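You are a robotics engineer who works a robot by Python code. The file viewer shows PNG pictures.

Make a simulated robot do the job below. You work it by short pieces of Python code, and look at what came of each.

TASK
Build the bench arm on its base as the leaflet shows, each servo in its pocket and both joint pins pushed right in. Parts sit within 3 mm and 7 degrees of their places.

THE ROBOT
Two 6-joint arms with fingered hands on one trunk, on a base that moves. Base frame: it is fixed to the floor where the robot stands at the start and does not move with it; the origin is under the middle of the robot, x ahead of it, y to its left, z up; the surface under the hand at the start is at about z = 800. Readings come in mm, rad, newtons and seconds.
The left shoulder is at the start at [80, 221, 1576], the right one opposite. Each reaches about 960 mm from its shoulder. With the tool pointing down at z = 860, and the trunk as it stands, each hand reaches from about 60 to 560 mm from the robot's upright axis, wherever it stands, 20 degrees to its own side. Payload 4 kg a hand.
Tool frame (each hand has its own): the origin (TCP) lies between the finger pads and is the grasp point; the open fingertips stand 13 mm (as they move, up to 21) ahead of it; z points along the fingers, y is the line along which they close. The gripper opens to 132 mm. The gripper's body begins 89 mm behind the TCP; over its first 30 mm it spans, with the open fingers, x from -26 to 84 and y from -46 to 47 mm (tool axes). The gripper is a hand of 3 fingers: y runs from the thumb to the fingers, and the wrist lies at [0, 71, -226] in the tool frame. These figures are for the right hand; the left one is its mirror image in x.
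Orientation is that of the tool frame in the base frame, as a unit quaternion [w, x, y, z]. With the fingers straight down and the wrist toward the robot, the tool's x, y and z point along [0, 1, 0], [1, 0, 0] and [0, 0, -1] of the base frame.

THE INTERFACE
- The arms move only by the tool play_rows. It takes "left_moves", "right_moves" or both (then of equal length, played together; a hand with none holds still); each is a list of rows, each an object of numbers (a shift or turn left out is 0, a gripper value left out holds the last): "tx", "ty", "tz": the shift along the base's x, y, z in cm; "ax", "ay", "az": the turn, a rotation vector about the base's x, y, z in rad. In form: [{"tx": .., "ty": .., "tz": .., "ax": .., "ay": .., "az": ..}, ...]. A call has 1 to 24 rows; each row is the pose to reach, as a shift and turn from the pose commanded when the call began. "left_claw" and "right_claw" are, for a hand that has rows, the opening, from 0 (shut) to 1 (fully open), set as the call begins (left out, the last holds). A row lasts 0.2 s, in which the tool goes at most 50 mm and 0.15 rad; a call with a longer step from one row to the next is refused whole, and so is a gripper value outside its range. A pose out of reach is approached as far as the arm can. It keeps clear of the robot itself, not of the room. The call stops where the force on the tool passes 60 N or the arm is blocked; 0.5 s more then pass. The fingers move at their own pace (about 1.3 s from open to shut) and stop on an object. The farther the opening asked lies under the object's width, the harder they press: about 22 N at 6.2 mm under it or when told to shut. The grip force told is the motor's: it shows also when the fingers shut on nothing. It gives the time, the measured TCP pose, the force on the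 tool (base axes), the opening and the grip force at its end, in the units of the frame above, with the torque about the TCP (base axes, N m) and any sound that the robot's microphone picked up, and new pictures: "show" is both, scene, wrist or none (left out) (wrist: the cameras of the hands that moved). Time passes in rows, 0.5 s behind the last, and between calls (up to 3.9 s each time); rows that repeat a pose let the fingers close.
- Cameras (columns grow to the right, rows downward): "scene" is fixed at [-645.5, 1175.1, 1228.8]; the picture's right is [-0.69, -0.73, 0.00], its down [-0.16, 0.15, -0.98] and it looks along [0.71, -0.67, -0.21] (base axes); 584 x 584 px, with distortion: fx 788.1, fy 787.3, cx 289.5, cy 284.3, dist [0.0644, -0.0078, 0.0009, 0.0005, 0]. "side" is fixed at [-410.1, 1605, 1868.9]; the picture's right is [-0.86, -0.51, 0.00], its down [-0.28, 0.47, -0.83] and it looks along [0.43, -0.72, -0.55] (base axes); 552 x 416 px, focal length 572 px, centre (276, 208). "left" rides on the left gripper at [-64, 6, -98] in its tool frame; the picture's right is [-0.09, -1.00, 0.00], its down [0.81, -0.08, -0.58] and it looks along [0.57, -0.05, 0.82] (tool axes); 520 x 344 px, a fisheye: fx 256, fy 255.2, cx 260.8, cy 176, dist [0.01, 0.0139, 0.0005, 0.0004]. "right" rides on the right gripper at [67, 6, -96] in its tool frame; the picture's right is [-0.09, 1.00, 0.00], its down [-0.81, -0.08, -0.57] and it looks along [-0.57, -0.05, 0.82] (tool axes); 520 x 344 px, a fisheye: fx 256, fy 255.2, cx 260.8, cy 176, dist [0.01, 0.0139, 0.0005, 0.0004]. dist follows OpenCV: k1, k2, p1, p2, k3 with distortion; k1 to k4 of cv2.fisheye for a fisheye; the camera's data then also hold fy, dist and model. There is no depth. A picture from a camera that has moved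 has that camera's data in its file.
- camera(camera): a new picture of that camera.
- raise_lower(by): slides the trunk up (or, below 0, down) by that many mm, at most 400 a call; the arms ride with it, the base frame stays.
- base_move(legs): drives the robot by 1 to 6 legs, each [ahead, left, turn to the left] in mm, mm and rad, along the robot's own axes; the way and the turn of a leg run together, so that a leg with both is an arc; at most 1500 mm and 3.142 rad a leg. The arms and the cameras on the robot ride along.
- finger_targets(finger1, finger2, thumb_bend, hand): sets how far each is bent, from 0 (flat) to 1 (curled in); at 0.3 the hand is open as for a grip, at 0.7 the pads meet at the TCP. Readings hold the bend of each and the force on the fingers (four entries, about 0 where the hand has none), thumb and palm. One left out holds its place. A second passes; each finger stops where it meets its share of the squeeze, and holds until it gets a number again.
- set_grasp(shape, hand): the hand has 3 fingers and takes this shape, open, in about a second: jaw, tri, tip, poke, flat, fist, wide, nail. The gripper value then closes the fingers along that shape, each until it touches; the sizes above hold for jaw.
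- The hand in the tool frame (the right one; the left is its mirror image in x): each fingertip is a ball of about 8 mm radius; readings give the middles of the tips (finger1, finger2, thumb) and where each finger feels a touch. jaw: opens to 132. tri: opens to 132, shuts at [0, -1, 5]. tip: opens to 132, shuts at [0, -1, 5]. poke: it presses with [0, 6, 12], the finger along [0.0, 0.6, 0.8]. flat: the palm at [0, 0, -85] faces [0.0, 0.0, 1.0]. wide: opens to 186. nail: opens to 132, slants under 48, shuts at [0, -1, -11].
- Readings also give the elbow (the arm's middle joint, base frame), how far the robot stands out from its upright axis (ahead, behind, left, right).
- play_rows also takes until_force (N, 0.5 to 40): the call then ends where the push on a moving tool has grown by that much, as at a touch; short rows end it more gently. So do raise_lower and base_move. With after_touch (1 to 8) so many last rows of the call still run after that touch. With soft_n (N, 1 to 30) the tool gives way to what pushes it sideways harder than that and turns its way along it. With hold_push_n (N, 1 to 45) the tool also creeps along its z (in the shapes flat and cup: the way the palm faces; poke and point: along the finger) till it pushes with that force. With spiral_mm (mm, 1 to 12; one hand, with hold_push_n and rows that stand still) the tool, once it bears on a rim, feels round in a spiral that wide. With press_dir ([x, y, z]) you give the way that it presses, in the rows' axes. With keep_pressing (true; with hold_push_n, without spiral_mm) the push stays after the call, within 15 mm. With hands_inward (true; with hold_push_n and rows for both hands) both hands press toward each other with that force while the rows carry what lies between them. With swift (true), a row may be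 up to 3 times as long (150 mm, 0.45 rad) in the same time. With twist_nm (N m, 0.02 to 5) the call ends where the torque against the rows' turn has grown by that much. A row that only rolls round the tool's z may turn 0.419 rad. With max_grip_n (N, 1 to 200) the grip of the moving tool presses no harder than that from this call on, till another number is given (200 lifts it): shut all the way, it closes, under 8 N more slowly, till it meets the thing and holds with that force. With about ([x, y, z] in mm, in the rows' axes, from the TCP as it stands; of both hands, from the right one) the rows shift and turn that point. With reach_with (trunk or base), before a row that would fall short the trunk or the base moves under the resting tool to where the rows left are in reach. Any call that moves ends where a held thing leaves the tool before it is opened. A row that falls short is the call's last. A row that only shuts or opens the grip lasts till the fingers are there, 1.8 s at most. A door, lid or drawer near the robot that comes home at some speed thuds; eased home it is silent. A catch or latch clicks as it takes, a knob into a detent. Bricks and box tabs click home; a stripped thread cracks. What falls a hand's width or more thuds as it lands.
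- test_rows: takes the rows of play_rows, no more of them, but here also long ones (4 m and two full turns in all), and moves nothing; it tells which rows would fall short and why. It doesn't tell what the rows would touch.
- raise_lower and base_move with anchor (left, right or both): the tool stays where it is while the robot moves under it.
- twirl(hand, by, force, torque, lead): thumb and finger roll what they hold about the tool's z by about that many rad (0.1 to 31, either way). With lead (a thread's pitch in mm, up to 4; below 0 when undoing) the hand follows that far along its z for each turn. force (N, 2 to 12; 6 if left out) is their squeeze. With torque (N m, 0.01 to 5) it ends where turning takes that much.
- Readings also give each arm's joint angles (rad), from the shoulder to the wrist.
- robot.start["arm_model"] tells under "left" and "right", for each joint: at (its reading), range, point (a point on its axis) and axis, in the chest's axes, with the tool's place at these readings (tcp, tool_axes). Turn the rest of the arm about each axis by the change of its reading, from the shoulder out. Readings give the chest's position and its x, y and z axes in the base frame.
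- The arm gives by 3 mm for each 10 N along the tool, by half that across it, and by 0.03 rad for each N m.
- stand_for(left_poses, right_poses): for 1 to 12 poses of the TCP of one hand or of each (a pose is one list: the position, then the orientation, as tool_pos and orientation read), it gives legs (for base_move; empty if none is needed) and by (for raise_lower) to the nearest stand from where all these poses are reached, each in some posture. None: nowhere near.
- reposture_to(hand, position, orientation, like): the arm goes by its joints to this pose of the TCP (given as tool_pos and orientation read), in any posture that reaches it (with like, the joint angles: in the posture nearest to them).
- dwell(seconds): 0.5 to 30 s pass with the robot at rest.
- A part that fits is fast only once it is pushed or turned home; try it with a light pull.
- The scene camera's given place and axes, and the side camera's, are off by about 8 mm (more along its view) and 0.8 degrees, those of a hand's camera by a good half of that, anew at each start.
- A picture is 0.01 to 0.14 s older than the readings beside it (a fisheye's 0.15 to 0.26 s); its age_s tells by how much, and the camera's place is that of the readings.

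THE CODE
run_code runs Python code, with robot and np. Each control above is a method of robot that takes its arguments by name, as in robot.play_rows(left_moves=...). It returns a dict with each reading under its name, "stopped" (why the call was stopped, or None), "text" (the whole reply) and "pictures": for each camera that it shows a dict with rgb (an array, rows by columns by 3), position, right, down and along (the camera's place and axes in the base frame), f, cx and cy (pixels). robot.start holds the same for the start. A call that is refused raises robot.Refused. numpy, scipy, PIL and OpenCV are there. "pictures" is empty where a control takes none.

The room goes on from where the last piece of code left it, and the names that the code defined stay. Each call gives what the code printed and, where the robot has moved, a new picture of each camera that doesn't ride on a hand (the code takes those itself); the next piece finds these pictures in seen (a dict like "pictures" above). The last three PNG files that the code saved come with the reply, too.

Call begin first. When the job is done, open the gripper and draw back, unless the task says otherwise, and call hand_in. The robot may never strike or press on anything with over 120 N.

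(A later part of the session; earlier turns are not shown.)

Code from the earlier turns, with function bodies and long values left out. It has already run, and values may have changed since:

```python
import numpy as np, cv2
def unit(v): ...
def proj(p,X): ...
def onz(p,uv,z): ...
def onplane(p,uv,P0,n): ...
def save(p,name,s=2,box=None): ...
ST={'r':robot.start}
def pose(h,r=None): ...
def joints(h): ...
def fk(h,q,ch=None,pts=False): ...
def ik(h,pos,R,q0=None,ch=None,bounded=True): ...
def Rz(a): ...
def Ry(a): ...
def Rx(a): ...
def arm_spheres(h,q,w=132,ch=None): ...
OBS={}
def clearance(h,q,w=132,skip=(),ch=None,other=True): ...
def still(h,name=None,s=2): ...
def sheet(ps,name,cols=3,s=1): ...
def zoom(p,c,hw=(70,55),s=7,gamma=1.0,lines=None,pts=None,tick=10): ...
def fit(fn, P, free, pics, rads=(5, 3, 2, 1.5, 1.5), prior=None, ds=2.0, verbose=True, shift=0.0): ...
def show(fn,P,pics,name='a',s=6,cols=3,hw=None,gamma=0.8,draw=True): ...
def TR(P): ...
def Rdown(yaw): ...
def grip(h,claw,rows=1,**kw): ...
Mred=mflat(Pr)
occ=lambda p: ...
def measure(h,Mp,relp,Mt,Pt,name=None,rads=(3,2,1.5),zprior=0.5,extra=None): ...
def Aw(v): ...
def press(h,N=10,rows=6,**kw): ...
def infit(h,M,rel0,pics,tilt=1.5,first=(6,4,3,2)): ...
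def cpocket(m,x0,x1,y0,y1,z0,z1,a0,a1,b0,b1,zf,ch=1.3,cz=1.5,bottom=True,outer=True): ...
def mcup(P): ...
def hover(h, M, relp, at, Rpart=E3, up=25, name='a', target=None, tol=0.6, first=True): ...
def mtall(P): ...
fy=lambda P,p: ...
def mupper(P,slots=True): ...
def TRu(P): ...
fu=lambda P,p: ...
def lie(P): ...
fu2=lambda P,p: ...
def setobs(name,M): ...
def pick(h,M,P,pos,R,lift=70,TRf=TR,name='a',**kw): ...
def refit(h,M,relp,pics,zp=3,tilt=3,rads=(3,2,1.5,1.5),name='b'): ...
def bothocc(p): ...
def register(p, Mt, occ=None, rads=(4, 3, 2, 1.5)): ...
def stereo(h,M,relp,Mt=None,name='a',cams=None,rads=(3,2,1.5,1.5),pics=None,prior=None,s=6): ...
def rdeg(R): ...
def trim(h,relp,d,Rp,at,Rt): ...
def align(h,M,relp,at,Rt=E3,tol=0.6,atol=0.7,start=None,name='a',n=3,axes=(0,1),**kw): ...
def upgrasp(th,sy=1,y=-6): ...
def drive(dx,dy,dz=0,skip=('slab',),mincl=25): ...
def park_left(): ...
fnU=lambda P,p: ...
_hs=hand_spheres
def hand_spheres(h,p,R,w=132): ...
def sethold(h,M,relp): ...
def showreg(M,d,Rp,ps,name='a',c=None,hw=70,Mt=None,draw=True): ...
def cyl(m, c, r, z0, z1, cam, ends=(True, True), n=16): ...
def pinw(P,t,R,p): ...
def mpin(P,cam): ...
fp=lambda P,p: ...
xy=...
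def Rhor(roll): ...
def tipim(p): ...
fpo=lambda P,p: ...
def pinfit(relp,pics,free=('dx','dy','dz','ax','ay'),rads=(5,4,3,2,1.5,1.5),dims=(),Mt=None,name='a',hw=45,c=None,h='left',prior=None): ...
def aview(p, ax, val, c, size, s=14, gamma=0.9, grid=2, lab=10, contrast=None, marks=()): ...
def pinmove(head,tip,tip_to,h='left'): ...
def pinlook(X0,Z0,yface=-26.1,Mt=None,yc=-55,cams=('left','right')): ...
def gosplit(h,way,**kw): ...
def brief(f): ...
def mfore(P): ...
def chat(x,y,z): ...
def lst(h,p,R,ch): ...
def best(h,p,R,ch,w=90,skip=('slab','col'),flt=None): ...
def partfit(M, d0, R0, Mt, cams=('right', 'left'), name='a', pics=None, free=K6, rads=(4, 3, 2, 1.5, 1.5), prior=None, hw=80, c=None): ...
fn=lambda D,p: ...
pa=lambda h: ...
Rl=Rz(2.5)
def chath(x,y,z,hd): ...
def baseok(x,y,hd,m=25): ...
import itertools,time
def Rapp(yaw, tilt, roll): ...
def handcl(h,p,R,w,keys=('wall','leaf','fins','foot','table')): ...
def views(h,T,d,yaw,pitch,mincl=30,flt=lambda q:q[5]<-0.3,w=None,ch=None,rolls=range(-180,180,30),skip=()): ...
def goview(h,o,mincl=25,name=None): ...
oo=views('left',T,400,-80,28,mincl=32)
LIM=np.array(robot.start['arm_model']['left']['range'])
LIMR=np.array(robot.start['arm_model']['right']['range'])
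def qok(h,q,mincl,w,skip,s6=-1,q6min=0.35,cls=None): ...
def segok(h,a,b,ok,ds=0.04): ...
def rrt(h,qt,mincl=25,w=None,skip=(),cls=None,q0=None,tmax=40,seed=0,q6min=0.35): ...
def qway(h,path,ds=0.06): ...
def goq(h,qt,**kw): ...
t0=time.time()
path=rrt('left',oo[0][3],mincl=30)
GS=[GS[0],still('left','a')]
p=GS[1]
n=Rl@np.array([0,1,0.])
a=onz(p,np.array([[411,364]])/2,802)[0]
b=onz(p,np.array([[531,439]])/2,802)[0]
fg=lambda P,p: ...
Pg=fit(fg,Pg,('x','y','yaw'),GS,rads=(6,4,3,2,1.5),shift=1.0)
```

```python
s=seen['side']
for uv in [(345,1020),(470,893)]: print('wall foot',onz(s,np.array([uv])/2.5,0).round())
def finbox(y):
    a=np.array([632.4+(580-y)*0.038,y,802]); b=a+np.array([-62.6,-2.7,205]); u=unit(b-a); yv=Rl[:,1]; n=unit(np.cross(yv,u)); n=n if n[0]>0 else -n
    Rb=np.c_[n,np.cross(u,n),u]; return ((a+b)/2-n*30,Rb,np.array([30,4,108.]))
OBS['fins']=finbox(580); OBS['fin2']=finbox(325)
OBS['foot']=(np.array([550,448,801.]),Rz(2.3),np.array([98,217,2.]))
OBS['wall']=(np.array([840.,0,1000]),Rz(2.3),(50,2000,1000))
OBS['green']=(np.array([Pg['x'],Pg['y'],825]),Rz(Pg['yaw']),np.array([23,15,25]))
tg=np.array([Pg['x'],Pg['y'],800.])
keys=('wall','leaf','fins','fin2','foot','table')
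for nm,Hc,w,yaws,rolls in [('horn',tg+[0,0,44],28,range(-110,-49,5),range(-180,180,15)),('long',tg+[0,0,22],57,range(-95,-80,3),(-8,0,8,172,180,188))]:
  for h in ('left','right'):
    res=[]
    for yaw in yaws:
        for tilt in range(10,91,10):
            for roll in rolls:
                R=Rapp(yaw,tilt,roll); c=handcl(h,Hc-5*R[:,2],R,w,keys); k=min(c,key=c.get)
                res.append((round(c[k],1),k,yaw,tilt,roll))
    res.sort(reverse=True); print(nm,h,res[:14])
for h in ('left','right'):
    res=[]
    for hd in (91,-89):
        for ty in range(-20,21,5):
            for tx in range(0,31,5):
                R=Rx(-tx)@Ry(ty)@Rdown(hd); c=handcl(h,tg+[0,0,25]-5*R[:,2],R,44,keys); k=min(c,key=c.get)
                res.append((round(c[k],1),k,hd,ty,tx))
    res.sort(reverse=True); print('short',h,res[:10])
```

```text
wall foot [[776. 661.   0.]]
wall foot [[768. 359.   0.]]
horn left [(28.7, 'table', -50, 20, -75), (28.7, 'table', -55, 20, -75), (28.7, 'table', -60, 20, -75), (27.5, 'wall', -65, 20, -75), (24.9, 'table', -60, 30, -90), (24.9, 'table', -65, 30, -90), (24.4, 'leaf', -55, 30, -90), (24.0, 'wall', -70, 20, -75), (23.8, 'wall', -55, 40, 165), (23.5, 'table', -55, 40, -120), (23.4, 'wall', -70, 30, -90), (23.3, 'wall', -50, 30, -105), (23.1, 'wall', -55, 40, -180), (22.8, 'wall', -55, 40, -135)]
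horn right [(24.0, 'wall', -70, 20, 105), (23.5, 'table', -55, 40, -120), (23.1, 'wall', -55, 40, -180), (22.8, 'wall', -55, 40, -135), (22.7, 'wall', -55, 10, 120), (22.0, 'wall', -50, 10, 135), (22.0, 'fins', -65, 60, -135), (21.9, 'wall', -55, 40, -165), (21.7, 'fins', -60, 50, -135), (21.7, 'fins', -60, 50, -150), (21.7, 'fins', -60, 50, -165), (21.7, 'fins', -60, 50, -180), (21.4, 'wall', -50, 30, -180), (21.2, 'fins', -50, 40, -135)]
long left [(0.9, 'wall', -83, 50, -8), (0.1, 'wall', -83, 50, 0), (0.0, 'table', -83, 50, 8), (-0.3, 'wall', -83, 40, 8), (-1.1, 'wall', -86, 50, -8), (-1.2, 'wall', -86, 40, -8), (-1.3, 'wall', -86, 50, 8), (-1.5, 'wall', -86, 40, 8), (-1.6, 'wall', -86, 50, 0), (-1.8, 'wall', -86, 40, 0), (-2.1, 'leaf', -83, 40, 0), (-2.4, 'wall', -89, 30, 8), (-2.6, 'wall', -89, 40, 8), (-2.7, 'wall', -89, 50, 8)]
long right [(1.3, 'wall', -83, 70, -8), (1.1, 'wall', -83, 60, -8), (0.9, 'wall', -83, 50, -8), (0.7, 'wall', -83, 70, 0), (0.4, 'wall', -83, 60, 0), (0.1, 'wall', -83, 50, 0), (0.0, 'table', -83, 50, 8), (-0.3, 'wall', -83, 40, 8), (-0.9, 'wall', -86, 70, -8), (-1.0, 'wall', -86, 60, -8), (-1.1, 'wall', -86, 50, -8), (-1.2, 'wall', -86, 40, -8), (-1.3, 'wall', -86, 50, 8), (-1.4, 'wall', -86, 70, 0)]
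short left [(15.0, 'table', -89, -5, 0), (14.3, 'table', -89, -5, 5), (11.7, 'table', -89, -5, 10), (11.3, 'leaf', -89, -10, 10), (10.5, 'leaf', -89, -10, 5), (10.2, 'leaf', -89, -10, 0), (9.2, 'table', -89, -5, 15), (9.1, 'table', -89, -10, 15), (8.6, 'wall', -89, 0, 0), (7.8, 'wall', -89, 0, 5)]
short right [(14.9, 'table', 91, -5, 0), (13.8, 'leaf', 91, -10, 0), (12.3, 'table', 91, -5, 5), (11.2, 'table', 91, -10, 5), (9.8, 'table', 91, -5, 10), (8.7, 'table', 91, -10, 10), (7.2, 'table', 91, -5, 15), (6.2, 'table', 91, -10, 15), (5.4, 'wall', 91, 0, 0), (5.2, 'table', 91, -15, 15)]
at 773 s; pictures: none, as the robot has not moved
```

```python
Hc=tg+[0,0,44]
cands=[]
for yaw in range(-100,-29,10):
    for tilt in range(10,81,10):
        for roll in range(-180,180,15):
            R=Rapp(yaw,tilt,roll); c=handcl('left',Hc-5*R[:,2],R,28,keys); k=min(c,key=c.get)
            if c[k]>12: cands.append((c[k],yaw,tilt,roll))
print(len(cands))
t0=time.time(); res=[]
seeds=[np.array([0.3,0.3,0,1.0,1.2,-1.2,1.0]),np.array([0.3,0.3,0,1.0,0,-1.2,-2.0]),np.array([0.3,0.3,0,1.0,1.5,-1.0,-1.0])]
for st in [(69,442,1571,0),(120,470,1571,0),(120,470,1450,0)]:
    ch=chath(*st)
    for c0,yaw,tilt,roll in cands:
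        R=Rapp(yaw,tilt,roll); p=Hc-5*R[:,2]
        for sd in seeds:
            q,e,m=ik('left',p,R,sd,ch)
            if e<0.5:
                c=clearance('left',q,28,skip=('slab','col','green'),ch=ch,other=False); k=min(c,key=c.get)
                res.append((round(c[k],1),k,round(m,2),(yaw,tilt,roll),st,np.round(q,2).tolist())); break
    print(st,time.time()-t0)
res.sort(key=lambda r:-r[0])
for r in res[:25]: print(r)
```

```text
103
(69, 442, 1571, 0) 15.984707832336426
(120, 470, 1571, 0) 28.398240089416504
(120, 470, 1450, 0) 31.88650631904602
(23.6, 'leaf', 0.32, (-30, 20, -75), (120, 470, 1571, 0), [-0.36, 0.65, 0.0, 0.35, -0.22, -1.32, -0.31])
(21.6, 'leaf', 0.38, (-40, 20, -75), (120, 470, 1571, 0), [-0.35, 0.62, 0.0, 0.41, -0.28, -1.31, -0.47])
(20.8, 'leaf', 0.11, (-70, 20, -75), (120, 470, 1571, 0), [-0.33, 0.59, 0.0, 0.47, 2.75, 1.17, 2.19])
(20.5, 'leaf', 0.41, (-50, 20, -75), (120, 470, 1571, 0), [-0.35, 0.61, 0.0, 0.45, -0.32, -1.28, -0.63])
(20.3, 'leaf', 0.43, (-60, 20, -75), (120, 470, 1571, 0), [-0.34, 0.6, 0.0, 0.47, -0.36, -1.23, -0.79])
(19.2, 'leaf', 0.49, (-70, 30, -90), (120, 470, 1571, 0), [-0.25, 0.55, 0.0, 0.53, -0.15, -1.19, -0.91])
(16.7, 'wall', 0.13, (-80, 20, -75), (120, 470, 1571, 0), [-0.32, 0.6, 0.0, 0.46, 2.73, 1.11, 2.03])
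(16.7, 'wall', 0.37, (-70, 40, -105), (120, 470, 1571, 0), [-0.16, 0.59, 0.0, 0.4, 0.11, -1.14, -0.91])
(16.5, 'leaf', 0.4, (-80, 40, -90), (120, 470, 1571, 0), [-0.17, 0.58, 0.0, 0.44, 0.0, -1.02, -1.23])
(15.2, 'leaf', 0.53, (-50, 30, -105), (120, 470, 1571, 0), [-0.24, 0.53, 0.0, 0.57, 0.05, -1.32, -0.43])
(15.1, 'wall', 0.41, (-50, 30, -120), (120, 470, 1571, 0), [-0.21, 0.59, 0.0, 0.45, 0.2, -1.33, -0.31])
(14.9, 'wall', 0.41, (-60, 30, -105), (120, 470, 1571, 0), [-0.23, 0.59, 0.0, 0.45, 0.0, -1.27, -0.6])
(13.9, 'wall', 0.32, (-80, 10, -60), (120, 470, 1571, 0), [-0.4, 0.65, 0.0, 0.36, 2.5, 1.06, 1.99])
(13.3, 'leaf', 0.45, (-30, 20, -165), (120, 470, 1571, 0), [-0.17, 0.55, 0.0, 0.49, 0.71, -1.27, 0.54])
(12.2, 'wall', 0.36, (-80, 30, -90), (120, 470, 1571, 0), [-0.24, 0.62, 0.0, 0.39, -0.18, -1.1, -1.07])
(11.7, 'leaf', 0.57, (-60, 30, -90), (120, 470, 1571, 0), [-0.26, 0.51, 0.0, 0.61, -0.13, -1.24, -0.74])
(11.1, 'leaf', 0.39, (-60, 40, -120), (120, 470, 1571, 0), [-0.14, 0.57, 0.0, 0.43, 0.27, -1.23, -0.62])
(10.9, 'wall', 0.32, (-30, 20, -150), (120, 470, 1571, 0), [-0.2, 0.63, 0.0, 0.35, 0.57, -1.29, 0.37])
(10.7, 'leaf', 0.56, (-40, 30, -120), (120, 470, 1571, 0), [-0.22, 0.51, 0.0, 0.59, 0.25, -1.35, -0.13])
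(10.7, 'leaf', 0.45, (-30, 20, -60), (120, 470, 1571, 0), [-0.39, 0.58, 0.0, 0.49, -0.37, -1.32, -0.46])
(10.3, 'leaf', 0.58, (-80, 30, -75), (120, 470, 1571, 0), [-0.25, 0.5, 0.0, 0.62, -0.24, -1.04, -1.25])
(10.0, 'leaf', 0.51, (-40, 30, -135), (120, 470, 1571, 0), [-0.19, 0.52, 0.0, 0.55, 0.41, -1.35, -0.01])
(9.6, 'leaf', 0.38, (-60, 10, -45), (120, 470, 1571, 0), [-0.42, 0.62, 0.0, 0.41, 2.48, 1.11, 2.09])
(7.8, 'leaf', 0.52, (-40, 20, -60), (120, 470, 1571, 0), [-0.38, 0.54, 0.0, 0.56, -0.41, -1.29, -0.63])
(7.6, 'leaf', 0.61, (-40, 30, -105), (120, 470, 1571, 0), [-0.26, 0.48, 0.0, 0.65, 0.09, -1.35, -0.26])
at 773 s; pictures: none, as the robot has not moved
```

```python
from scipy.optimize import minimize
def evalg(R,p,w,st,q0):
    ch=chath(*st); q,e,m=ik('left',p,R,q0,ch)
    c=clearance('left',q,w,skip=('slab','col','green','table'),ch=ch,other=False); k=min(c,key=c.get)
    return c[k]-5*e,k,q,m,c
res=[]
for st in [(130,470,1586,0),(150,470,1586,0),(110,470,1586,0),(150,400,1586,0),(130,400,1586,0),(150,330,1586,0),(150,470,1540,0),(100,470,1520,0),(60,470,1450,0)]:
    for ty in (-15,-10,-5,0,5):
        for tx in (0,10,20):
            R=Rx(-tx)@Ry(ty)@Rdown(-89); p=tg+[0,0,27]-5*R[:,2]
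            v,k,q,m,c=evalg(R,p,42,st,np.array([-0.35,0.6,0,0.45,-0.4,-1.2,-1.1]))
            res.append((round(v,1),k,round(m,2),ty,tx,st,np.round(q,2).tolist(),{k:round(x) for k,x in c.items() if x<40}))
res.sort(key=lambda r:-r[0])
for r in res[:14]: print(r)
```

```text
(16.6, 'leaf', 0.35, -5, 20, (150, 470, 1586, 0), [-0.34, 0.58, 0.0, 0.38, -0.4, -1.06, -0.96], {'leaf': 17, 'wall': 20, 'fins': 29})
(15.9, 'leaf', 0.32, -5, 20, (130, 400, 1586, 0), [-0.19, 0.59, 0.0, 0.36, -0.42, -1.0, -1.08], {'leaf': 16, 'wall': 20, 'fins': 29})
(11.5, 'leaf', 0.46, -5, 10, (150, 400, 1586, 0), [-0.29, 0.51, 0.0, 0.5, -0.56, -1.18, -0.97], {'leaf': 11, 'wall': 21})
(10.5, 'leaf', 0.29, -5, 10, (100, 470, 1520, 0), [-0.38, 0.73, 0.0, 0.33, -0.53, -1.26, -0.92], {'leaf': 11, 'wall': 21})
(10.3, 'leaf', 0.59, -5, 20, (150, 400, 1586, 0), [-0.2, 0.44, 0.0, 0.62, -0.39, -1.12, -1.13], {'leaf': 10, 'wall': 20, 'fins': 29})
(8.2, 'leaf', 0.66, -5, 20, (150, 330, 1586, 0), [-0.05, 0.4, 0.0, 0.7, -0.4, -1.09, -1.27], {'leaf': 8, 'wall': 20, 'fins': 29})
(7.4, 'leaf', 0.62, -5, 10, (150, 330, 1586, 0), [-0.14, 0.42, 0.0, 0.65, -0.58, -1.16, -1.12], {'leaf': 7, 'wall': 21})
(6.6, 'leaf', 0.38, -5, 0, (150, 470, 1540, 0), [-0.49, 0.63, 0.0, 0.42, -0.64, -1.41, -0.81], {'leaf': 7, 'wall': 22})
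(6.2, 'leaf', 0.43, -5, 0, (150, 330, 1586, 0), [-0.23, 0.51, 0.0, 0.47, -0.75, -1.21, -0.94], {'leaf': 6, 'wall': 22})
(5.0, 'wall', 0.4, 0, 10, (150, 330, 1586, 0), [-0.14, 0.55, 0.0, 0.43, -0.57, -1.14, -1.13], {'leaf': 27, 'wall': 5})
(4.9, 'wall', 0.51, 0, 10, (150, 470, 1540, 0), [-0.4, 0.58, 0.0, 0.54, -0.48, -1.38, -1.0], {'leaf': 17, 'wall': 5})
(3.3, 'wall', 0.34, 0, 20, (150, 400, 1586, 0), [-0.19, 0.58, 0.0, 0.37, -0.39, -1.07, -1.16], {'leaf': 32, 'wall': 3, 'fins': 36})
(3.3, 'wall', 0.48, 0, 20, (150, 330, 1586, 0), [-0.05, 0.51, 0.0, 0.51, -0.39, -1.09, -1.31], {'leaf': 25, 'wall': 3, 'fins': 36})
(3.3, 'wall', 0.67, 0, 20, (150, 470, 1540, 0), [-0.33, 0.49, 0.0, 0.71, -0.33, -1.34, -1.13], {'leaf': 11, 'wall': 3, 'fins': 36})
at 773 s; pictures: none, as the robot has not moved
```

```python
s=seen['side']
for z in (150,250,350): print(z,[np.round(onz(s,np.array([uv],float),z)[0,:2]).tolist() for uv in [(246,410),(288,356),(310,345)]])
def drawarm(p,h,name,c=None,hw=(90,70),s=7):
    C,r=arm_spheres(h,joints(h),ST['r'][h+'_gripper_width'])
    C=C+(pose(h)[0]-fk(h,joints(h))[0])
    lines=[]
    for ci,ri in zip(C,r):
        v=unit(ci-p['position']); a=unit(np.cross(v,[0,0,1])); b=np.cross(v,a); t=np.linspace(0,2*np.pi,17)
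        P=ci+ri*(np.outer(np.cos(t),a)+np.outer(np.sin(t),b))
        lines+=[(P[i],P[i+1]) for i in range(16)]
    if c is None: c=proj(p,C[-6:-5])[0]
    save(zoom(p,c,hw=hw,s=s,gamma=0.8,lines=lines,tick=20),name,s=1)
drawarm(s,'left','a',c=(150,225),hw=(100,70))
print(_hs if not callable(_hs) else '')
def obj(v,ret=False):
    x,y,z,ty,tx,yw,dx=v
    R=Rx(-tx)@Ry(ty)@Rdown(-89+yw); p=tg+[dx,0,26]-5*R[:,2]
    val,k,q,m,c=evalg(R,p,42,(x,y,z,0),np.array([-0.35,0.6,0,0.45,-0.4,-1.2,-1.1]))
    val-=100*max(0,0.42-q[3])
    return (val,q,m,c) if ret else -val
for txm in (10,15,20):
    r=minimize(obj,[145,440,1580,-4,txm-1,0,-3],method='Powell',bounds=[(100,150),(330,470),(1500,1585),(-12,5),(0,txm),(-6,6),(-6,6)],options=dict(maxfev=700,xtol=0.05,ftol=0.002))
    val,q,m,c=obj(r.x,True); print(txm,np.round(r.x,1),round(val,1),np.round(q,2),{k:round(x) for k,x in c.items() if x<45})
```

```text
150 [[345.0, 547.0], [341.0, 253.0], [294.0, 159.0]]
250 [[301.0, 608.0], [298.0, 332.0], [253.0, 243.0]]
350 [[257.0, 670.0], [254.0, 411.0], [212.0, 327.0]]

10 [ 150.   424.2 1580.    -3.7   10.     1.2   -3. ] 15.8 [-0.33  0.57  0.    0.42 -0.54 -1.2  -0.92] {'leaf': 16, 'wall': 21, 'fins': 43}
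15 [ 145.5  440.  1580.    -4.    14.     0.    -3. ] 14.7 [-0.33  0.57  0.    0.42 -0.49 -1.15 -0.96] {'leaf': 15, 'wall': 21, 'fins': 36}
20 [ 138.8  440.1 1580.    -4.    19.    -0.    -3. ] 15.0 [-0.28  0.57  0.    0.42 -0.41 -1.09 -1.03] {'leaf': 15, 'wall': 21, 'fins': 29}
at 773 s; pictures: a.png
```

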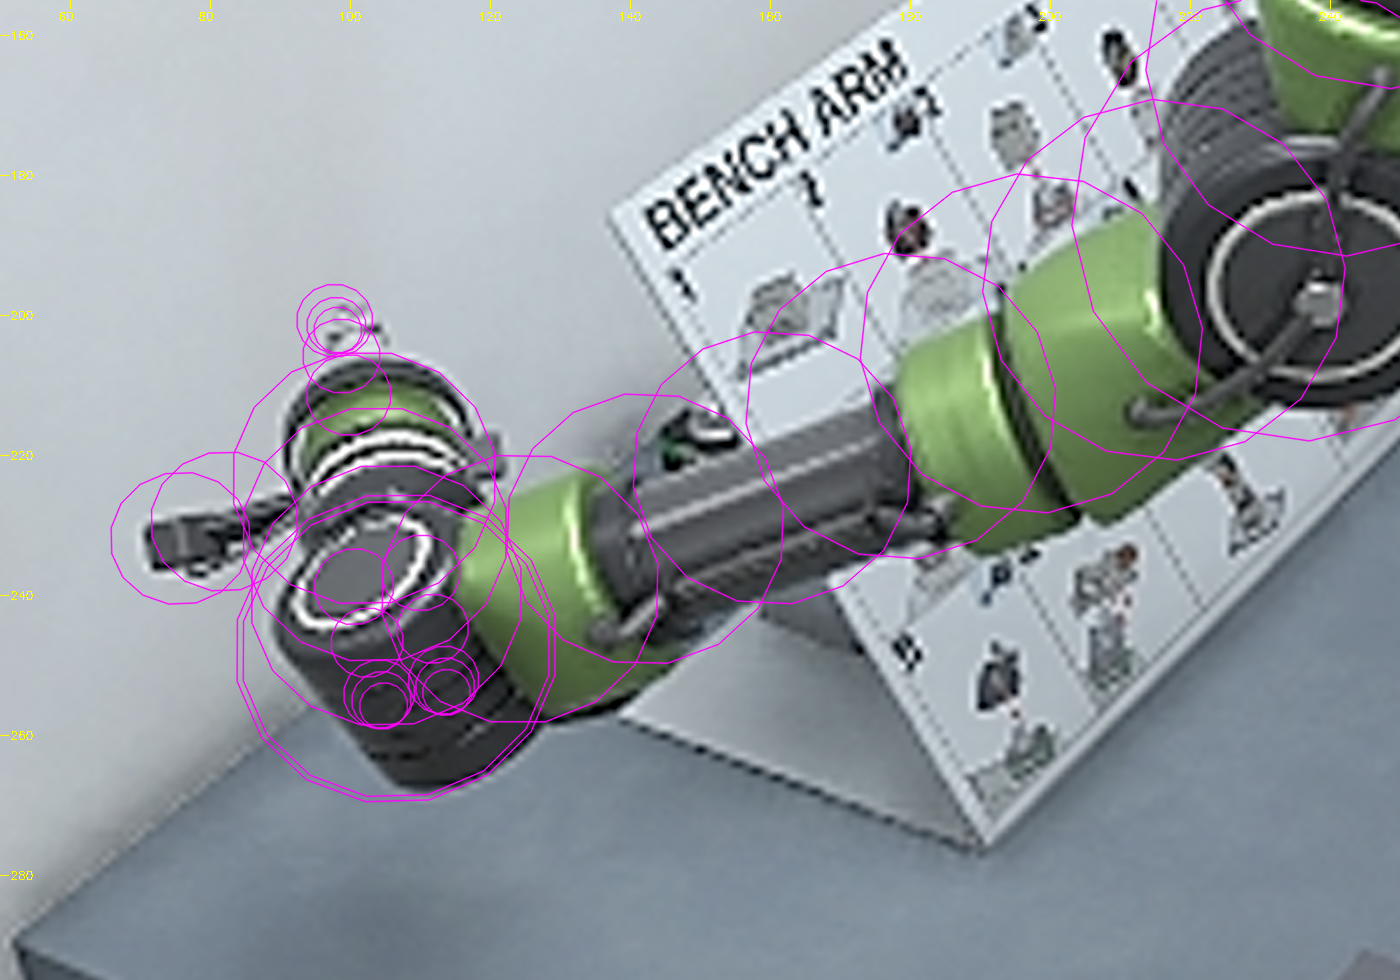

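```python
_arm_spheres0=arm_spheres
def arm_spheres(h,q,w=132,ch=None):
    C,r=_arm_spheres0(h,q,w,ch)
    P=np.array(fk(h,q,ch,pts=True)[2])
    t=np.array([0.18,0.36,0.55,0.78,1.0,1.25]); ex=P[5]+np.outer(t,P[4]-P[5])
    return np.vstack([C,ex]),np.r_[r,[45,43,38,42,50,56]]
val,q,m,c=obj([150,424,1580,-3.7,10,1.2,-3],True); print('front',round(val,1))
def evalr(v,hd,ret=False,h='right',yh=91,q0=np.array([0.85,0.5,0,0.6,-0.9,-0.7,-1.8])):
    x,y,z,ty,tx,yw,dx=v
    R=Rx(-tx)@Ry(ty)@Rdown(yh+yw); p=tg+[dx,0,27]-5*R[:,2]
    ch=chath(x,y,z,hd); q,e,m=ik(h,p,R,q0,ch)
    c=clearance(h,q,42,skip=('slab','col','green','table','foot'),ch=ch,other=False)
    val=min(c.values())-5*e-100*max(0,0.5-q[3])-100*max(0,0.2-m)
    return (val,q,m,c,R,p) if ret else -val
for hd,st in [(0,(300,1230)),(0,(380,1230)),(-20,(300,1300)),(-90,(380,1230))]:
    for z in (1571,1500,1430):
        for ty in (-4,-6):
          for tx in (0,10):
            val,q,m,c,R,p=evalr([st[0],st[1],z,ty,tx,0,-2],hd,True)
            if val>12: print(hd,st,z,ty,tx,round(val,1),np.round(q,2),{k:round(x) for k,x in c.items() if x<45})
```

```text
front 9.7
0 (380, 1230) 1571 -4 0 19.4 [ 1.06  0.47  0.    0.6  -0.59 -0.48 -2.18] {'leaf': 19, 'wall': 21}
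0 (380, 1230) 1571 -6 0 12.6 [ 1.08  0.45  0.    0.63 -0.53 -0.46 -2.22] {'leaf': 13, 'wall': 26, 'fins': 44}
at 773 s; pictures: none, as the robot has not moved
```

```python
def basecl(x,y,hd):
    R=Rz(hd)[:2,:2]; hh=np.array([190,212.])
    o=[np.linalg.norm(np.maximum(np.abs(R.T@(np.array(l)-[x,y]))-hh,0))-100-32 for l in [(175,840),(720,865),(215,-245)]]
    cs=[np.array([x,y])+R@(hh*[a,b]) for a in(1,-1) for b in (1,-1)]
    o.append(min(790-0.04*c[1]-c[0] for c in cs)-100-15)
    return min(o)
def ev2(v,h,yh,q0,ret=False):
    x,y,z,hd,ty,tx,dx=v
    R=Rx(-tx)@Ry(ty)@Rdown(yh); p=tg+[dx,0,27]-5*R[:,2]
    ch=chath(x,y,z,hd); q,e,m=ik(h,p,R,q0,ch)
    c=clearance(h,q,42,skip=('slab','col','green','table','foot'),ch=ch,other=False)
    val=min(c.values())-5*e-100*max(0,0.6-q[3])-100*max(0,0.25-m)-100*max(0,0.5-abs(q[5]))-max(0,40-basecl(x,y,hd))
    return (val,q,m,c,R,p) if ret else -val
t0=time.time()
for h,yh,q0,v0 in [('right',91,[1.06,0.47,0,0.7,-0.6,-0.6,-2.18],[390,1250,1500,0,-5,3,-2]),
                   ('right',91,[1.5,0.6,0,0.7,-0.3,-0.7,-2.4],[340,1290,1430,25,-5,3,-2]),
                   ('left',-89,[0.0,1.0,0,0.7,0,-1.7,0],[370,1230,1250,-90,-5,15,-2])]:
    q0=np.array(q0,float)
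    r=minimize(ev2,v0,args=(h,yh,q0),method='Nelder-Mead',bounds=[(100,450),(1100,1400),(1000,1585),(-120,60),(-12,5),(-5,15),(-5,5)],options=dict(maxfev=500,initial_simplex=np.array([v0]+[np.array(v0)+np.eye(7)[i]*[-20,15,-30,6,1.5,-3,-2][i] for i in range(7)],float)))
    val,q,m,c,R,p=ev2(r.x,h,yh,q0,True); print(h,np.round(r.x,1),round(val,1),np.round(q,2),{k:round(x) for k,x in c.items() if x<45},round(basecl(r.x[0],r.x[1],r.x[3])),round(time.time()-t0))
```

```text
right [ 394.7 1239.2 1562.3    2.2   -3.8   -3.6   -3.3] 22.3 [ 1.17  0.5   0.    0.6  -0.41 -0.52 -2.4 ] {'leaf': 23, 'wall': 22} 40 19
right [ 329.1 1297.2 1463.9   23.5   -4.1   -0.2   -0.6] 20.6 [ 1.62  0.67  0.    0.6  -0.3  -0.61 -2.59] {'leaf': 21, 'wall': 21} 40 33
left [ 352.5 1187.5 1434.8  -95.1   -5.5   14.8   -3. ] 24.7 [ 0.3   0.73  0.    0.6  -0.15 -1.76 -0.14] {'leaf': 25, 'wall': 25, 'fins': 33} 40 50
at 773 s; pictures: none, as the robot has not moved
```

```python
cam=np.array([380,900,1200.])
def viewfrom(h,cam,T,**kw):
    v=np.array(T,float)-cam; d=np.linalg.norm(v)
    return views(h,np.array(T,float),d,np.degrees(np.arctan2(v[1],v[0])),np.degrees(np.arcsin(-v[2]/d)),**kw)
o=viewfrom('left',cam,(200,1700,300),mincl=40)
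print([(round(x[0],1),x[1],np.round(x[2][0]).tolist(),np.round(x[3],2).tolist(),x[4],round(x[5])) for x in o[:3]])
goq('left',o[0][3],mincl=30)
SV=[still('left','a')]
```

```text
[]
Traceback (most recent call last):
  File "code180", line 8, in <module>
    goq('left',o[0][3],mincl=30)
               ~^^^
IndexError: list index out of range
at 773 s; pictures: none, as the robot has not moved
```

```python
def camof(h,q):
    p,R=fk(h,q); s=-1 if h=='left' else 1
    return p+R@np.array([s*65,6,-97.]), R@np.array([-s*0.57,-0.05,0.82])
def aimq(h,T,qnom,mincl=50,n=3000,sp=(0.5,0.4,0,0.5,1.5,0.6,2.0),seed=0):
    rng=np.random.default_rng(seed); out=[]
    for i in range(n):
        q=np.array(qnom,float)+rng.uniform(-1,1,7)*sp; c,a=camof(h,q)
        ang=np.degrees(np.arccos(np.clip(unit(a)@unit(np.array(T)-c),-1,1)))
        if ang<12: out.append((np.abs(q-joints(h)).sum()+ang/10,q))
    out.sort(key=lambda o:o[0])
    for _,q in out:
        if qok(h,q,mincl,132,()): return q
q=aimq('left',(150,1700,200),[1.1,0.1,0,1.8,0.5,-1.1,0.5]); print(q,camof('left',q))
goq('left',q,mincl=30)
SV=[still('left','a')]
```

```text
[ 0.95  0.19  0.    1.58  0.32 -1.16  0.99] (array([ 516.75, 1116.94, 1180.18]), array([-0.24,  0.47, -0.85]))
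path [[644.0, 753.0, 963.0], [491.0, 1173.0, 1081.0]]
left p [ 489.7 1173.7 1080.5] z [ 0.17  0.81 -0.57] y [-0.68  0.51  0.53] F [-0.6, 0.1, 0.4] T [-0.02, -0.02, 0.03] w 132.3 gf 0.1 q [0.956, 0.183, 0.0, 1.599, 0.326, -1.171, 0.993] stop None
  >> left joints allow a turn about the tool's z of: [4.538, -1.396]
at 779 s; pictures: scene, side, a.png
```

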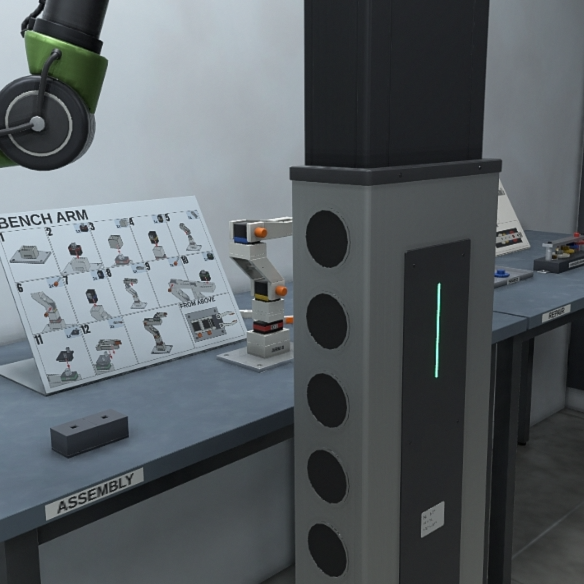

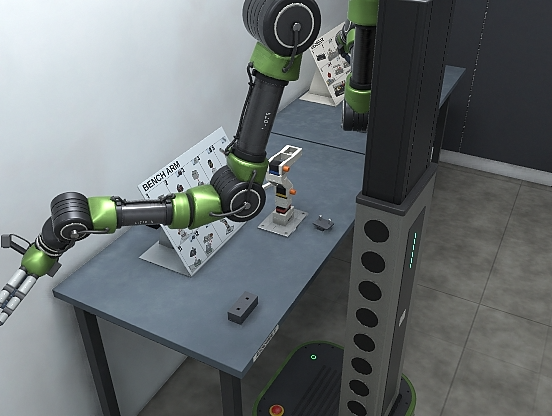

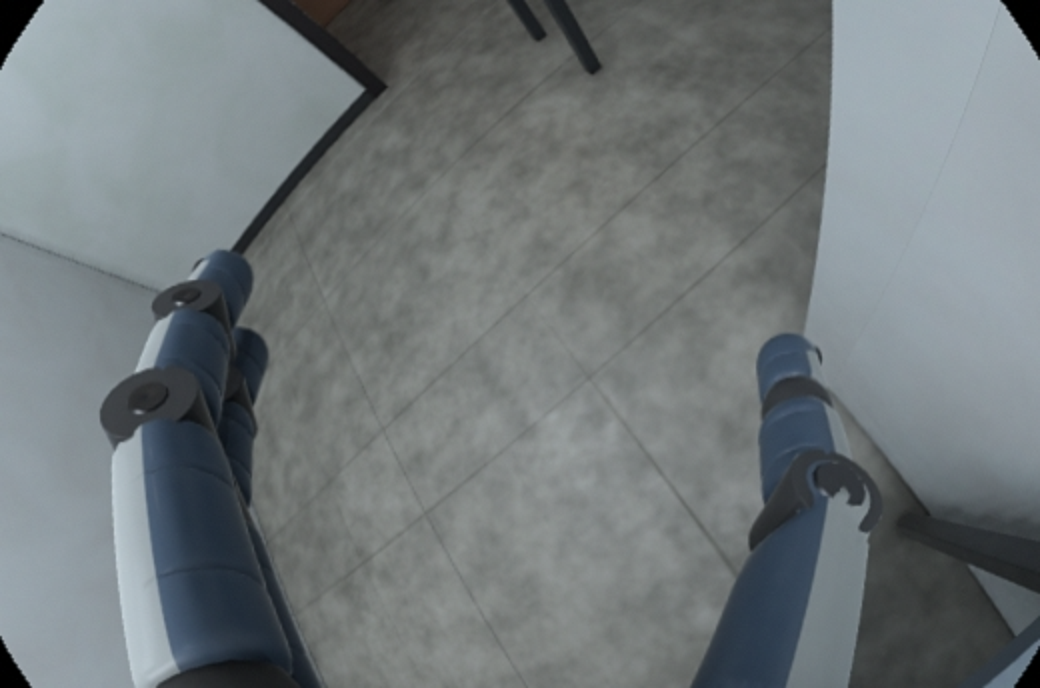

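```python
def floormap(ps,name='a'):
    ims=[]
    for p in ps:
        xs=np.arange(2000,-1600,-4.); ys=np.arange(3400,200,-4.)
        X,Y=np.meshgrid(xs,ys,indexing='ij'); P=np.c_[X.ravel(),Y.ravel(),np.zeros(X.size)]
        uv=proj(p,P).astype(np.float32); front=((P-p['position'])@p['along'])>100
        uv[~front]=-10
        im=cv2.remap(p['rgb'],uv[:,0].reshape(X.shape),uv[:,1].reshape(X.shape),cv2.INTER_LINEAR).copy()
        for x in range(-1500,2000,500):
            v=int((2000-x)/4); cv2.line(im,(0,v),(799,v),(255,255,0),1); cv2.putText(im,f'x{x}',(2,v-3),0,0.45,(255,255,0))
        for y in range(500,3400,500):
            u=int((3400-y)/4); cv2.line(im,(u,0),(u,899),(255,255,0),1); cv2.putText(im,f'y{y}',(u+2,12),0,0.45,(255,255,0))
        ims.append(im)
    sheet(ims,name,cols=2)
floormap(SV)
```

```text
at 779 s; pictures: a.png
```

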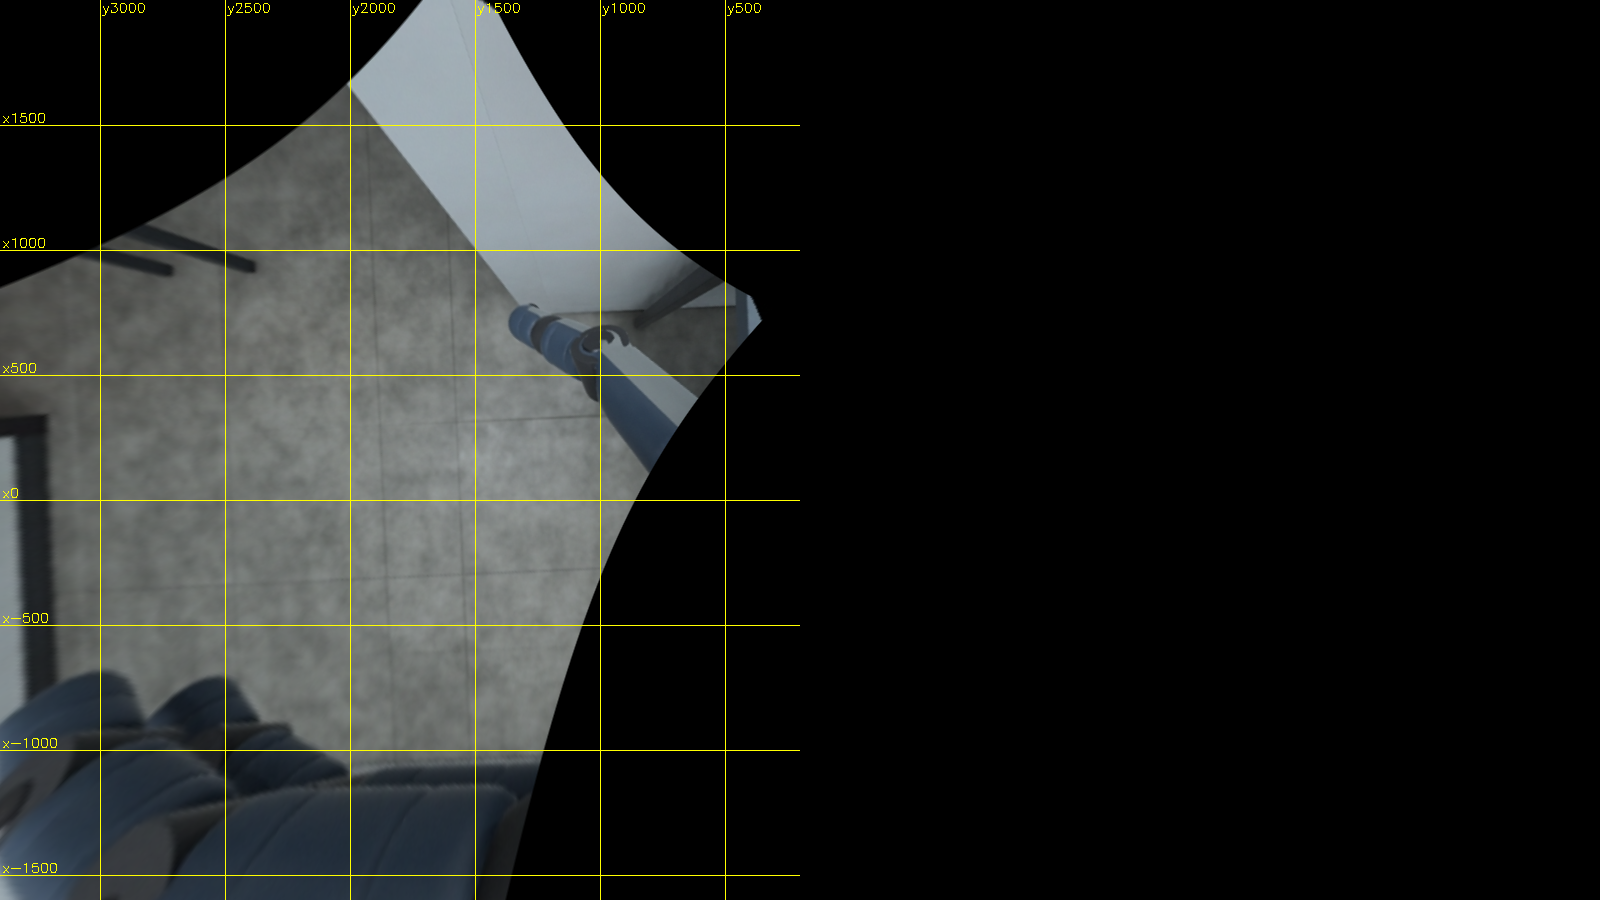

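```python
qL=np.array([1.45,-0.3,0,2.25,0.0,-1.15,0.5]); print(fk('left',qL)[0])
goq('left',qL,mincl=30)
STG=(392,1245,1562,0)
Rg=Ry(-3.9)@Rdown(91.2)
qpre,e,m=ik('right',np.array([660,830,990.]),Rg,np.array([1.1,0.2,0,1.5,-0.4,-0.9,-2.4]),chath(*STG)); print(qpre,e,m)
print(clearance('right',qpre,45,skip=('col',),ch=chath(*STG),other=False))
```

```text
[ 155.21 1131.34 1200.56]
path [[486.0, 1173.0, 1082.0], [155.0, 1131.0, 1201.0]]
left p [ 156.9 1131.9 1201.1] z [-0.19  0.97 -0.13] y [-0.37  0.05  0.93] F [0.6, 0.0, 0.1] T [-0.02, 0.02, 0.02] w 132.3 gf 0.1 q [1.468, -0.3, 0.0, 2.255, 0.023, -1.152, 0.475] stop None
  >> left joints allow a turn about the tool's z of: [3.665, -2.094]
[ 0.61 -0.46  0.    2.16 -0.55 -1.25 -2.12] 7.974704393981019e-08 0.41052169796966265
{'leaf': 111.3235503471611, 'table': 175.1520463444665, 'wall': 58.483104788648035, 'base': 539.5794099599528, 'bplate': 528.0304901887412, 'jaws': 603.1453481783232, 'gplate': 664.445172205854, 'holder': 399.63739393255236, 'green': 297.5282520265559, 'slab': 123.1520463444665, 'fork': 549.8266821833786, 'box': 503.3960575982751, 'strut': 507.1337257411968, 'head1': 586.5226075935276, 'blueA': 507.9379171498515, 'foreA': 504.194623110148, 'head2': 536.5466713374135, 'foot': 216.9958923057955, 'fins': 212.02857977547768, 'fin2': 455.288542313068}
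at 782 s; pictures: scene, side
```

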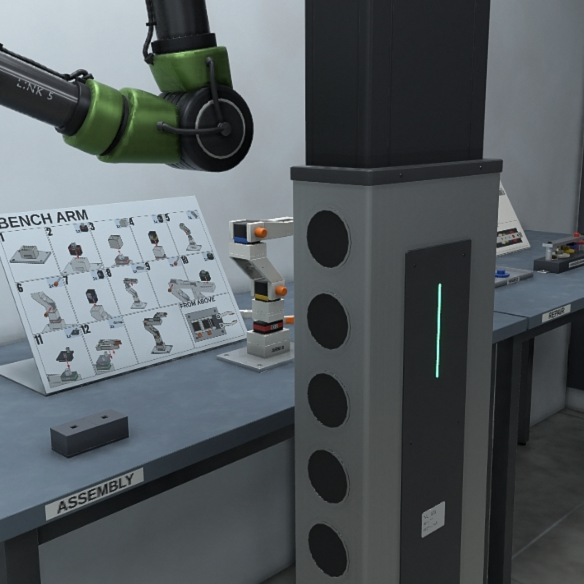

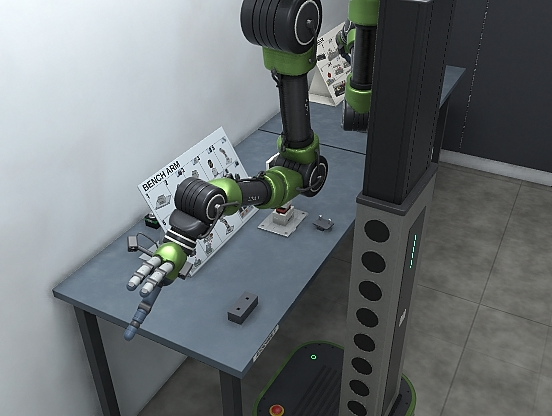

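```python
drive(-300,0,0)
grip('right',0.33)
qpre2=ik('right',np.array([640,800,1020.]),Rg,qpre,chath(*STG))[0]; print(qpre2)
goq('right',qpre2,mincl=25)
xy=ST['r']['robot x, y, heading']; print(xy)
drive(0,1255-xy[1],0)
```

```text
{}
[-227.5, 436.8, 0.003] [-231.4, 439.0, 1572.7] None [-825.0, 15.0]
left p [-144.5 1131.  1201.9] z [-0.19  0.97 -0.12] y [-0.37  0.05  0.93] F [-0.3, -0.6, 0.1] T [-0.02, -0.01, -0.03] w 132.3 gf 0.0 q [1.466, -0.3, 0.0, 2.255, 0.019, -1.15, 0.476] stop None
right p [  60.2 -211.  1169.3] z [-0.   -0.53 -0.85] y [-0.95  0.27 -0.16] F [-0.2, -0.9, 0.7] T [0.02, -0.03, 0.03] w 0.1 gf 22.1 q [1.114, -0.049, 0.0, 2.201, 0.309, -1.206, 2.192] stop None
right p [  63.4 -211.  1170.5] z [-0.01 -0.53 -0.85] y [-0.95  0.27 -0.16] F [-0.3, 0.9, 0.3] T [0.0, -0.01, 0.02] w 42.3 gf 0.1 q [1.114, -0.049, 0.0, 2.201, 0.309, -1.206, 2.192] stop None
  tips [[12.5, 29.5, 6.1], [-11.5, 29.1, 5.7], [0.2, -31.3, 3.9]] ff [0.0, 0.0, 0.1, 0.0, 0.0, 0.0]
  >> right joints allow a turn about the tool's z of: [0.524, -1.047]
[ 0.77 -0.44  0.    2.23 -0.45 -1.25 -2.32]
goal not ok {'col': -14}
Traceback (most recent call last):
  File "code184", line 5, in <module>
    goq('right',qpre2,mincl=25)
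    ~~~^^^^^^^^^^^^^^^^^^^^^^^^
  File "code171", line 55, in goq
    if path is None: raise RuntimeError('no path')
                     ^^^^^^^^^^^^^^^^^^^^^^^^^^^^^
RuntimeError: no path
at 786 s; pictures: scene, side
```

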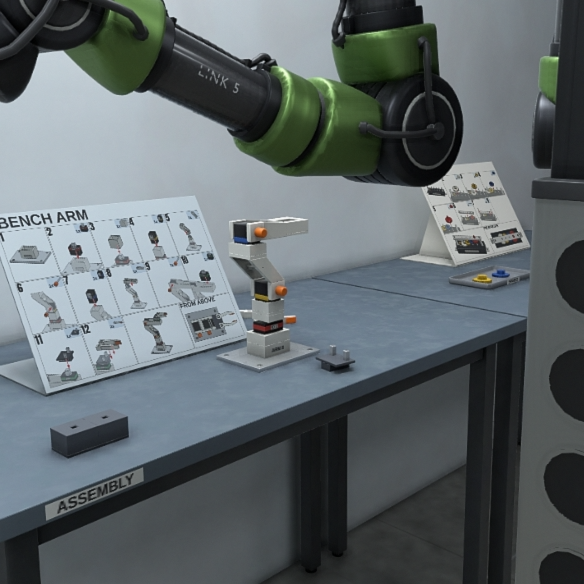

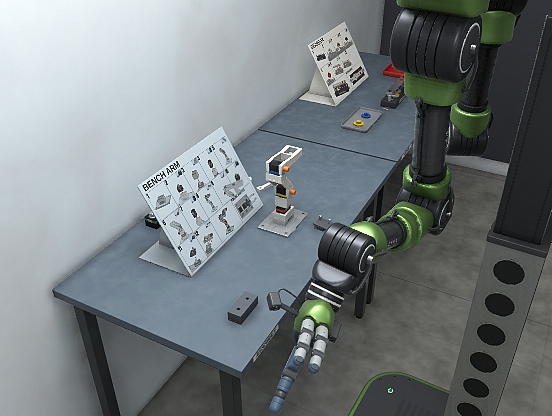

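```python
def clat(h,q,w,st,skip=('slab','green','table','foot')):
    old=OBS['col']; ch=chath(*st)
    OBS['col']=(ch[0]*[1,1,0]+ch[1]@np.array([-125,0,0])+[0,0,1000],ch[1],old[2])
    c=clearance(h,q,w,skip=skip,ch=ch,other=False); OBS['col']=old
    return c
q=np.array([1.17,0.5,0,0.6,-0.41,-0.52,-2.4])
for y,z in [(512,832),(512,865),(560,865),(620,865),(680,865),(740,865),(780,865),(780,920)]:
    x=709-(y-512)*0.04-(z-832)*0.0
    q,e,m=ik('right',np.array([x,y,z]),Rg,q,chath(*STG))
    print(y,z,np.round(q,2),round(e,1),{k:round(v) for k,v in clat('right',q,43,STG).items() if v<70})
```

```text
512 832 [ 1.1   0.48  0.    0.62 -0.53 -0.49 -2.28] 0.0 {'leaf': 19, 'wall': 22, 'fins': 46}
512 865 [ 1.1   0.39  0.    0.87 -0.41 -0.63 -2.41] 0.0 {'leaf': 31, 'wall': 22, 'fins': 51}
560 865 [ 1.06  0.24  0.    1.09 -0.41 -0.72 -2.4 ] 0.0 {'leaf': 27, 'wall': 22, 'fins': 24}
620 865 [ 0.99  0.08  0.    1.3  -0.44 -0.79 -2.34] 0.0 {'leaf': 37, 'wall': 22, 'fins': 38}
680 865 [ 0.9  -0.06  0.    1.46 -0.49 -0.84 -2.24] 0.0 {'leaf': 48, 'wall': 22}
740 865 [ 0.78 -0.18  0.    1.58 -0.56 -0.9  -2.11] 0.0 {'wall': 22}
780 865 [ 0.68 -0.25  0.    1.64 -0.61 -0.95 -2.  ] 0.0 {'wall': 22, 'col': 53}
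780 920 [ 0.68 -0.28  0.    1.83 -0.55 -1.08 -2.1 ] 0.0 {'wall': 22, 'col': 42}
at 786 s; pictures: none, as the robot has not moved
```

```python
qpre2=ik('right',np.array([660,765,930.]),Rg,np.array([0.7,-0.25,0,1.8,-0.55,-1.05,-2.1]),chath(*STG))[0]; print(qpre2, {k:round(v) for k,v in clat('right',qpre2,43,STG).items() if v<90})
goq('right',qpre2,mincl=25)
xy=ST['r']['robot x, y, heading']; print(xy)
drive(0,1255-xy[1],0)
```

```text
[ 0.82 -0.33  0.    1.9  -0.48 -1.03 -2.25] {'leaf': 54, 'wall': 61, 'col': 22}
goal not ok {'col': 24}
Traceback (most recent call last):
  File "code186", line 3, in <module>
    goq('right',qpre2,mincl=25)
    ~~~^^^^^^^^^^^^^^^^^^^^^^^^
  File "code171", line 55, in goq
    if path is None: raise RuntimeError('no path')
                     ^^^^^^^^^^^^^^^^^^^^^^^^^^^^^
RuntimeError: no path
at 786 s; pictures: none, as the robot has not moved
```

```python
qpre2=ik('right',np.array([675,760,900.]),Rg,np.array([0.7,-0.25,0,1.8,-0.55,-1.05,-2.1]),chath(*STG))[0]; print(qpre2, {k:round(v) for k,v in clat('right',qpre2,43,STG).items() if v<90})
goq('right',qpre2,mincl=25)
xy=ST['r']['robot x, y, heading']; print(xy)
drive(0,1255-xy[1],0)
```

```text
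[ 0.79 -0.28  0.    1.77 -0.52 -0.97 -2.18] {'leaf': 66, 'wall': 46, 'col': 40}
path [[59.0, -215.0, 1171.0], [55.0, -46.0, 910.0]]
right p [ 144.6 -222.3 1139.4] z [ 0.55 -0.82 -0.15] y [ 0.18 -0.05  0.98] F [0.5, -0.3, -0.7] T [-0.04, 0.03, 0.03] w 42.5 gf 0.1 q [0.965, -0.166, 0.0, 1.981, -0.099, -1.089, -0.035] stop None
  >> right joints allow a turn about the tool's z of: [2.967, -2.793]
right p [ 71.2 -50.1 917.9] z [ 0.17  0.01 -0.99] y [0.07 1.   0.02] F [0.8, 0.4, -0.6] T [-0.01, 0.03, 0.0] w 42.5 gf 0.0 q [0.819, -0.274, 0.0, 1.782, -0.475, -0.972, -2.084] stop None
  >> right joints allow a turn about the tool's z of: [1.745, -0.524]
right p [ 56.1 -45.3 909.5] z [ 0.06  0.   -1.  ] y [-0.02  1.   -0.  ] F [-0.8, -0.4, -0.5] T [0.0, 0.02, 0.0] w 42.5 gf 0.0 q [0.803, -0.281, 0.0, 1.768, -0.511, -0.969, -2.183] stop None
  >> right joints allow a turn about the tool's z of: [1.745, -0.524]
[-227.4, 436.8, 0.003]
{}
[-232.6, 1253.6, -0.01] [-228.9, 1250.7, 1571.2] None [-825.0, 15.0]
left p [-135.7 1943.6 1201. ] z [-0.18  0.97 -0.12] y [-0.36  0.05  0.93] F [-0.5, 0.3, 0.2] T [0.01, 0.0, 0.02] w 132.3 gf 0.0 q [1.466, -0.302, 0.0, 2.255, 0.019, -1.15, 0.476] stop None
right p [ 49.7 765.1 909.2] z [ 0.06  0.   -1.  ] y [-0.01  1.    0.  ] F [0.2, 0.1, 0.5] T [0.0, 0.01, 0.02] w 42.5 gf 0.0 q [0.801, -0.281, 0.0, 1.766, -0.513, -0.969, -2.182] stop None
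at 808 s; pictures: scene, side
```

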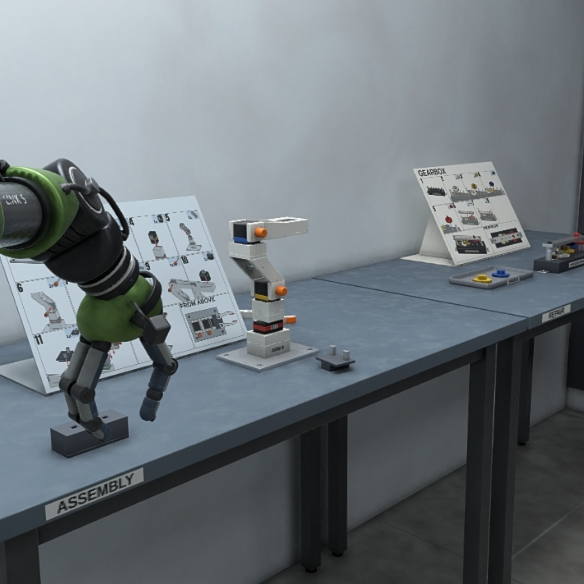

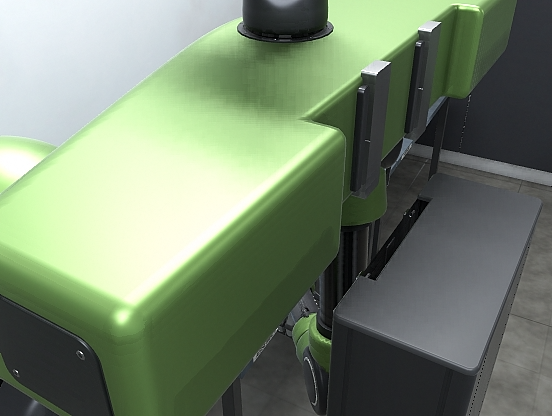

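```python
drive(450,5,0)
pr=still('right','a')
```

```text
{'rightleaf': 43, 'rightholder': 64}
[220.3, 1253.0, -0.009] [220.2, 1254.5, 1572.1] None [-825.0, 15.0]
left p [ 316.9 1945.6 1200.4] z [-0.17  0.98 -0.13] y [-0.37  0.06  0.93] F [0.6, -0.3, -0.5] T [-0.01, 0.01, 0.02] w 132.3 gf 0.1 q [1.468, -0.302, 0.0, 2.255, 0.019, -1.15, 0.476] stop None
right p [499.8 767.1 909.7] z [ 0.07 -0.   -1.  ] y [-0.01  1.   -0.  ] F [0.2, 0.0, -0.9] T [0.0, -0.04, 0.03] w 42.5 gf 0.0 q [0.803, -0.283, 0.0, 1.768, -0.513, -0.969, -2.182] stop None
at 812 s; pictures: scene, side, a.png
```

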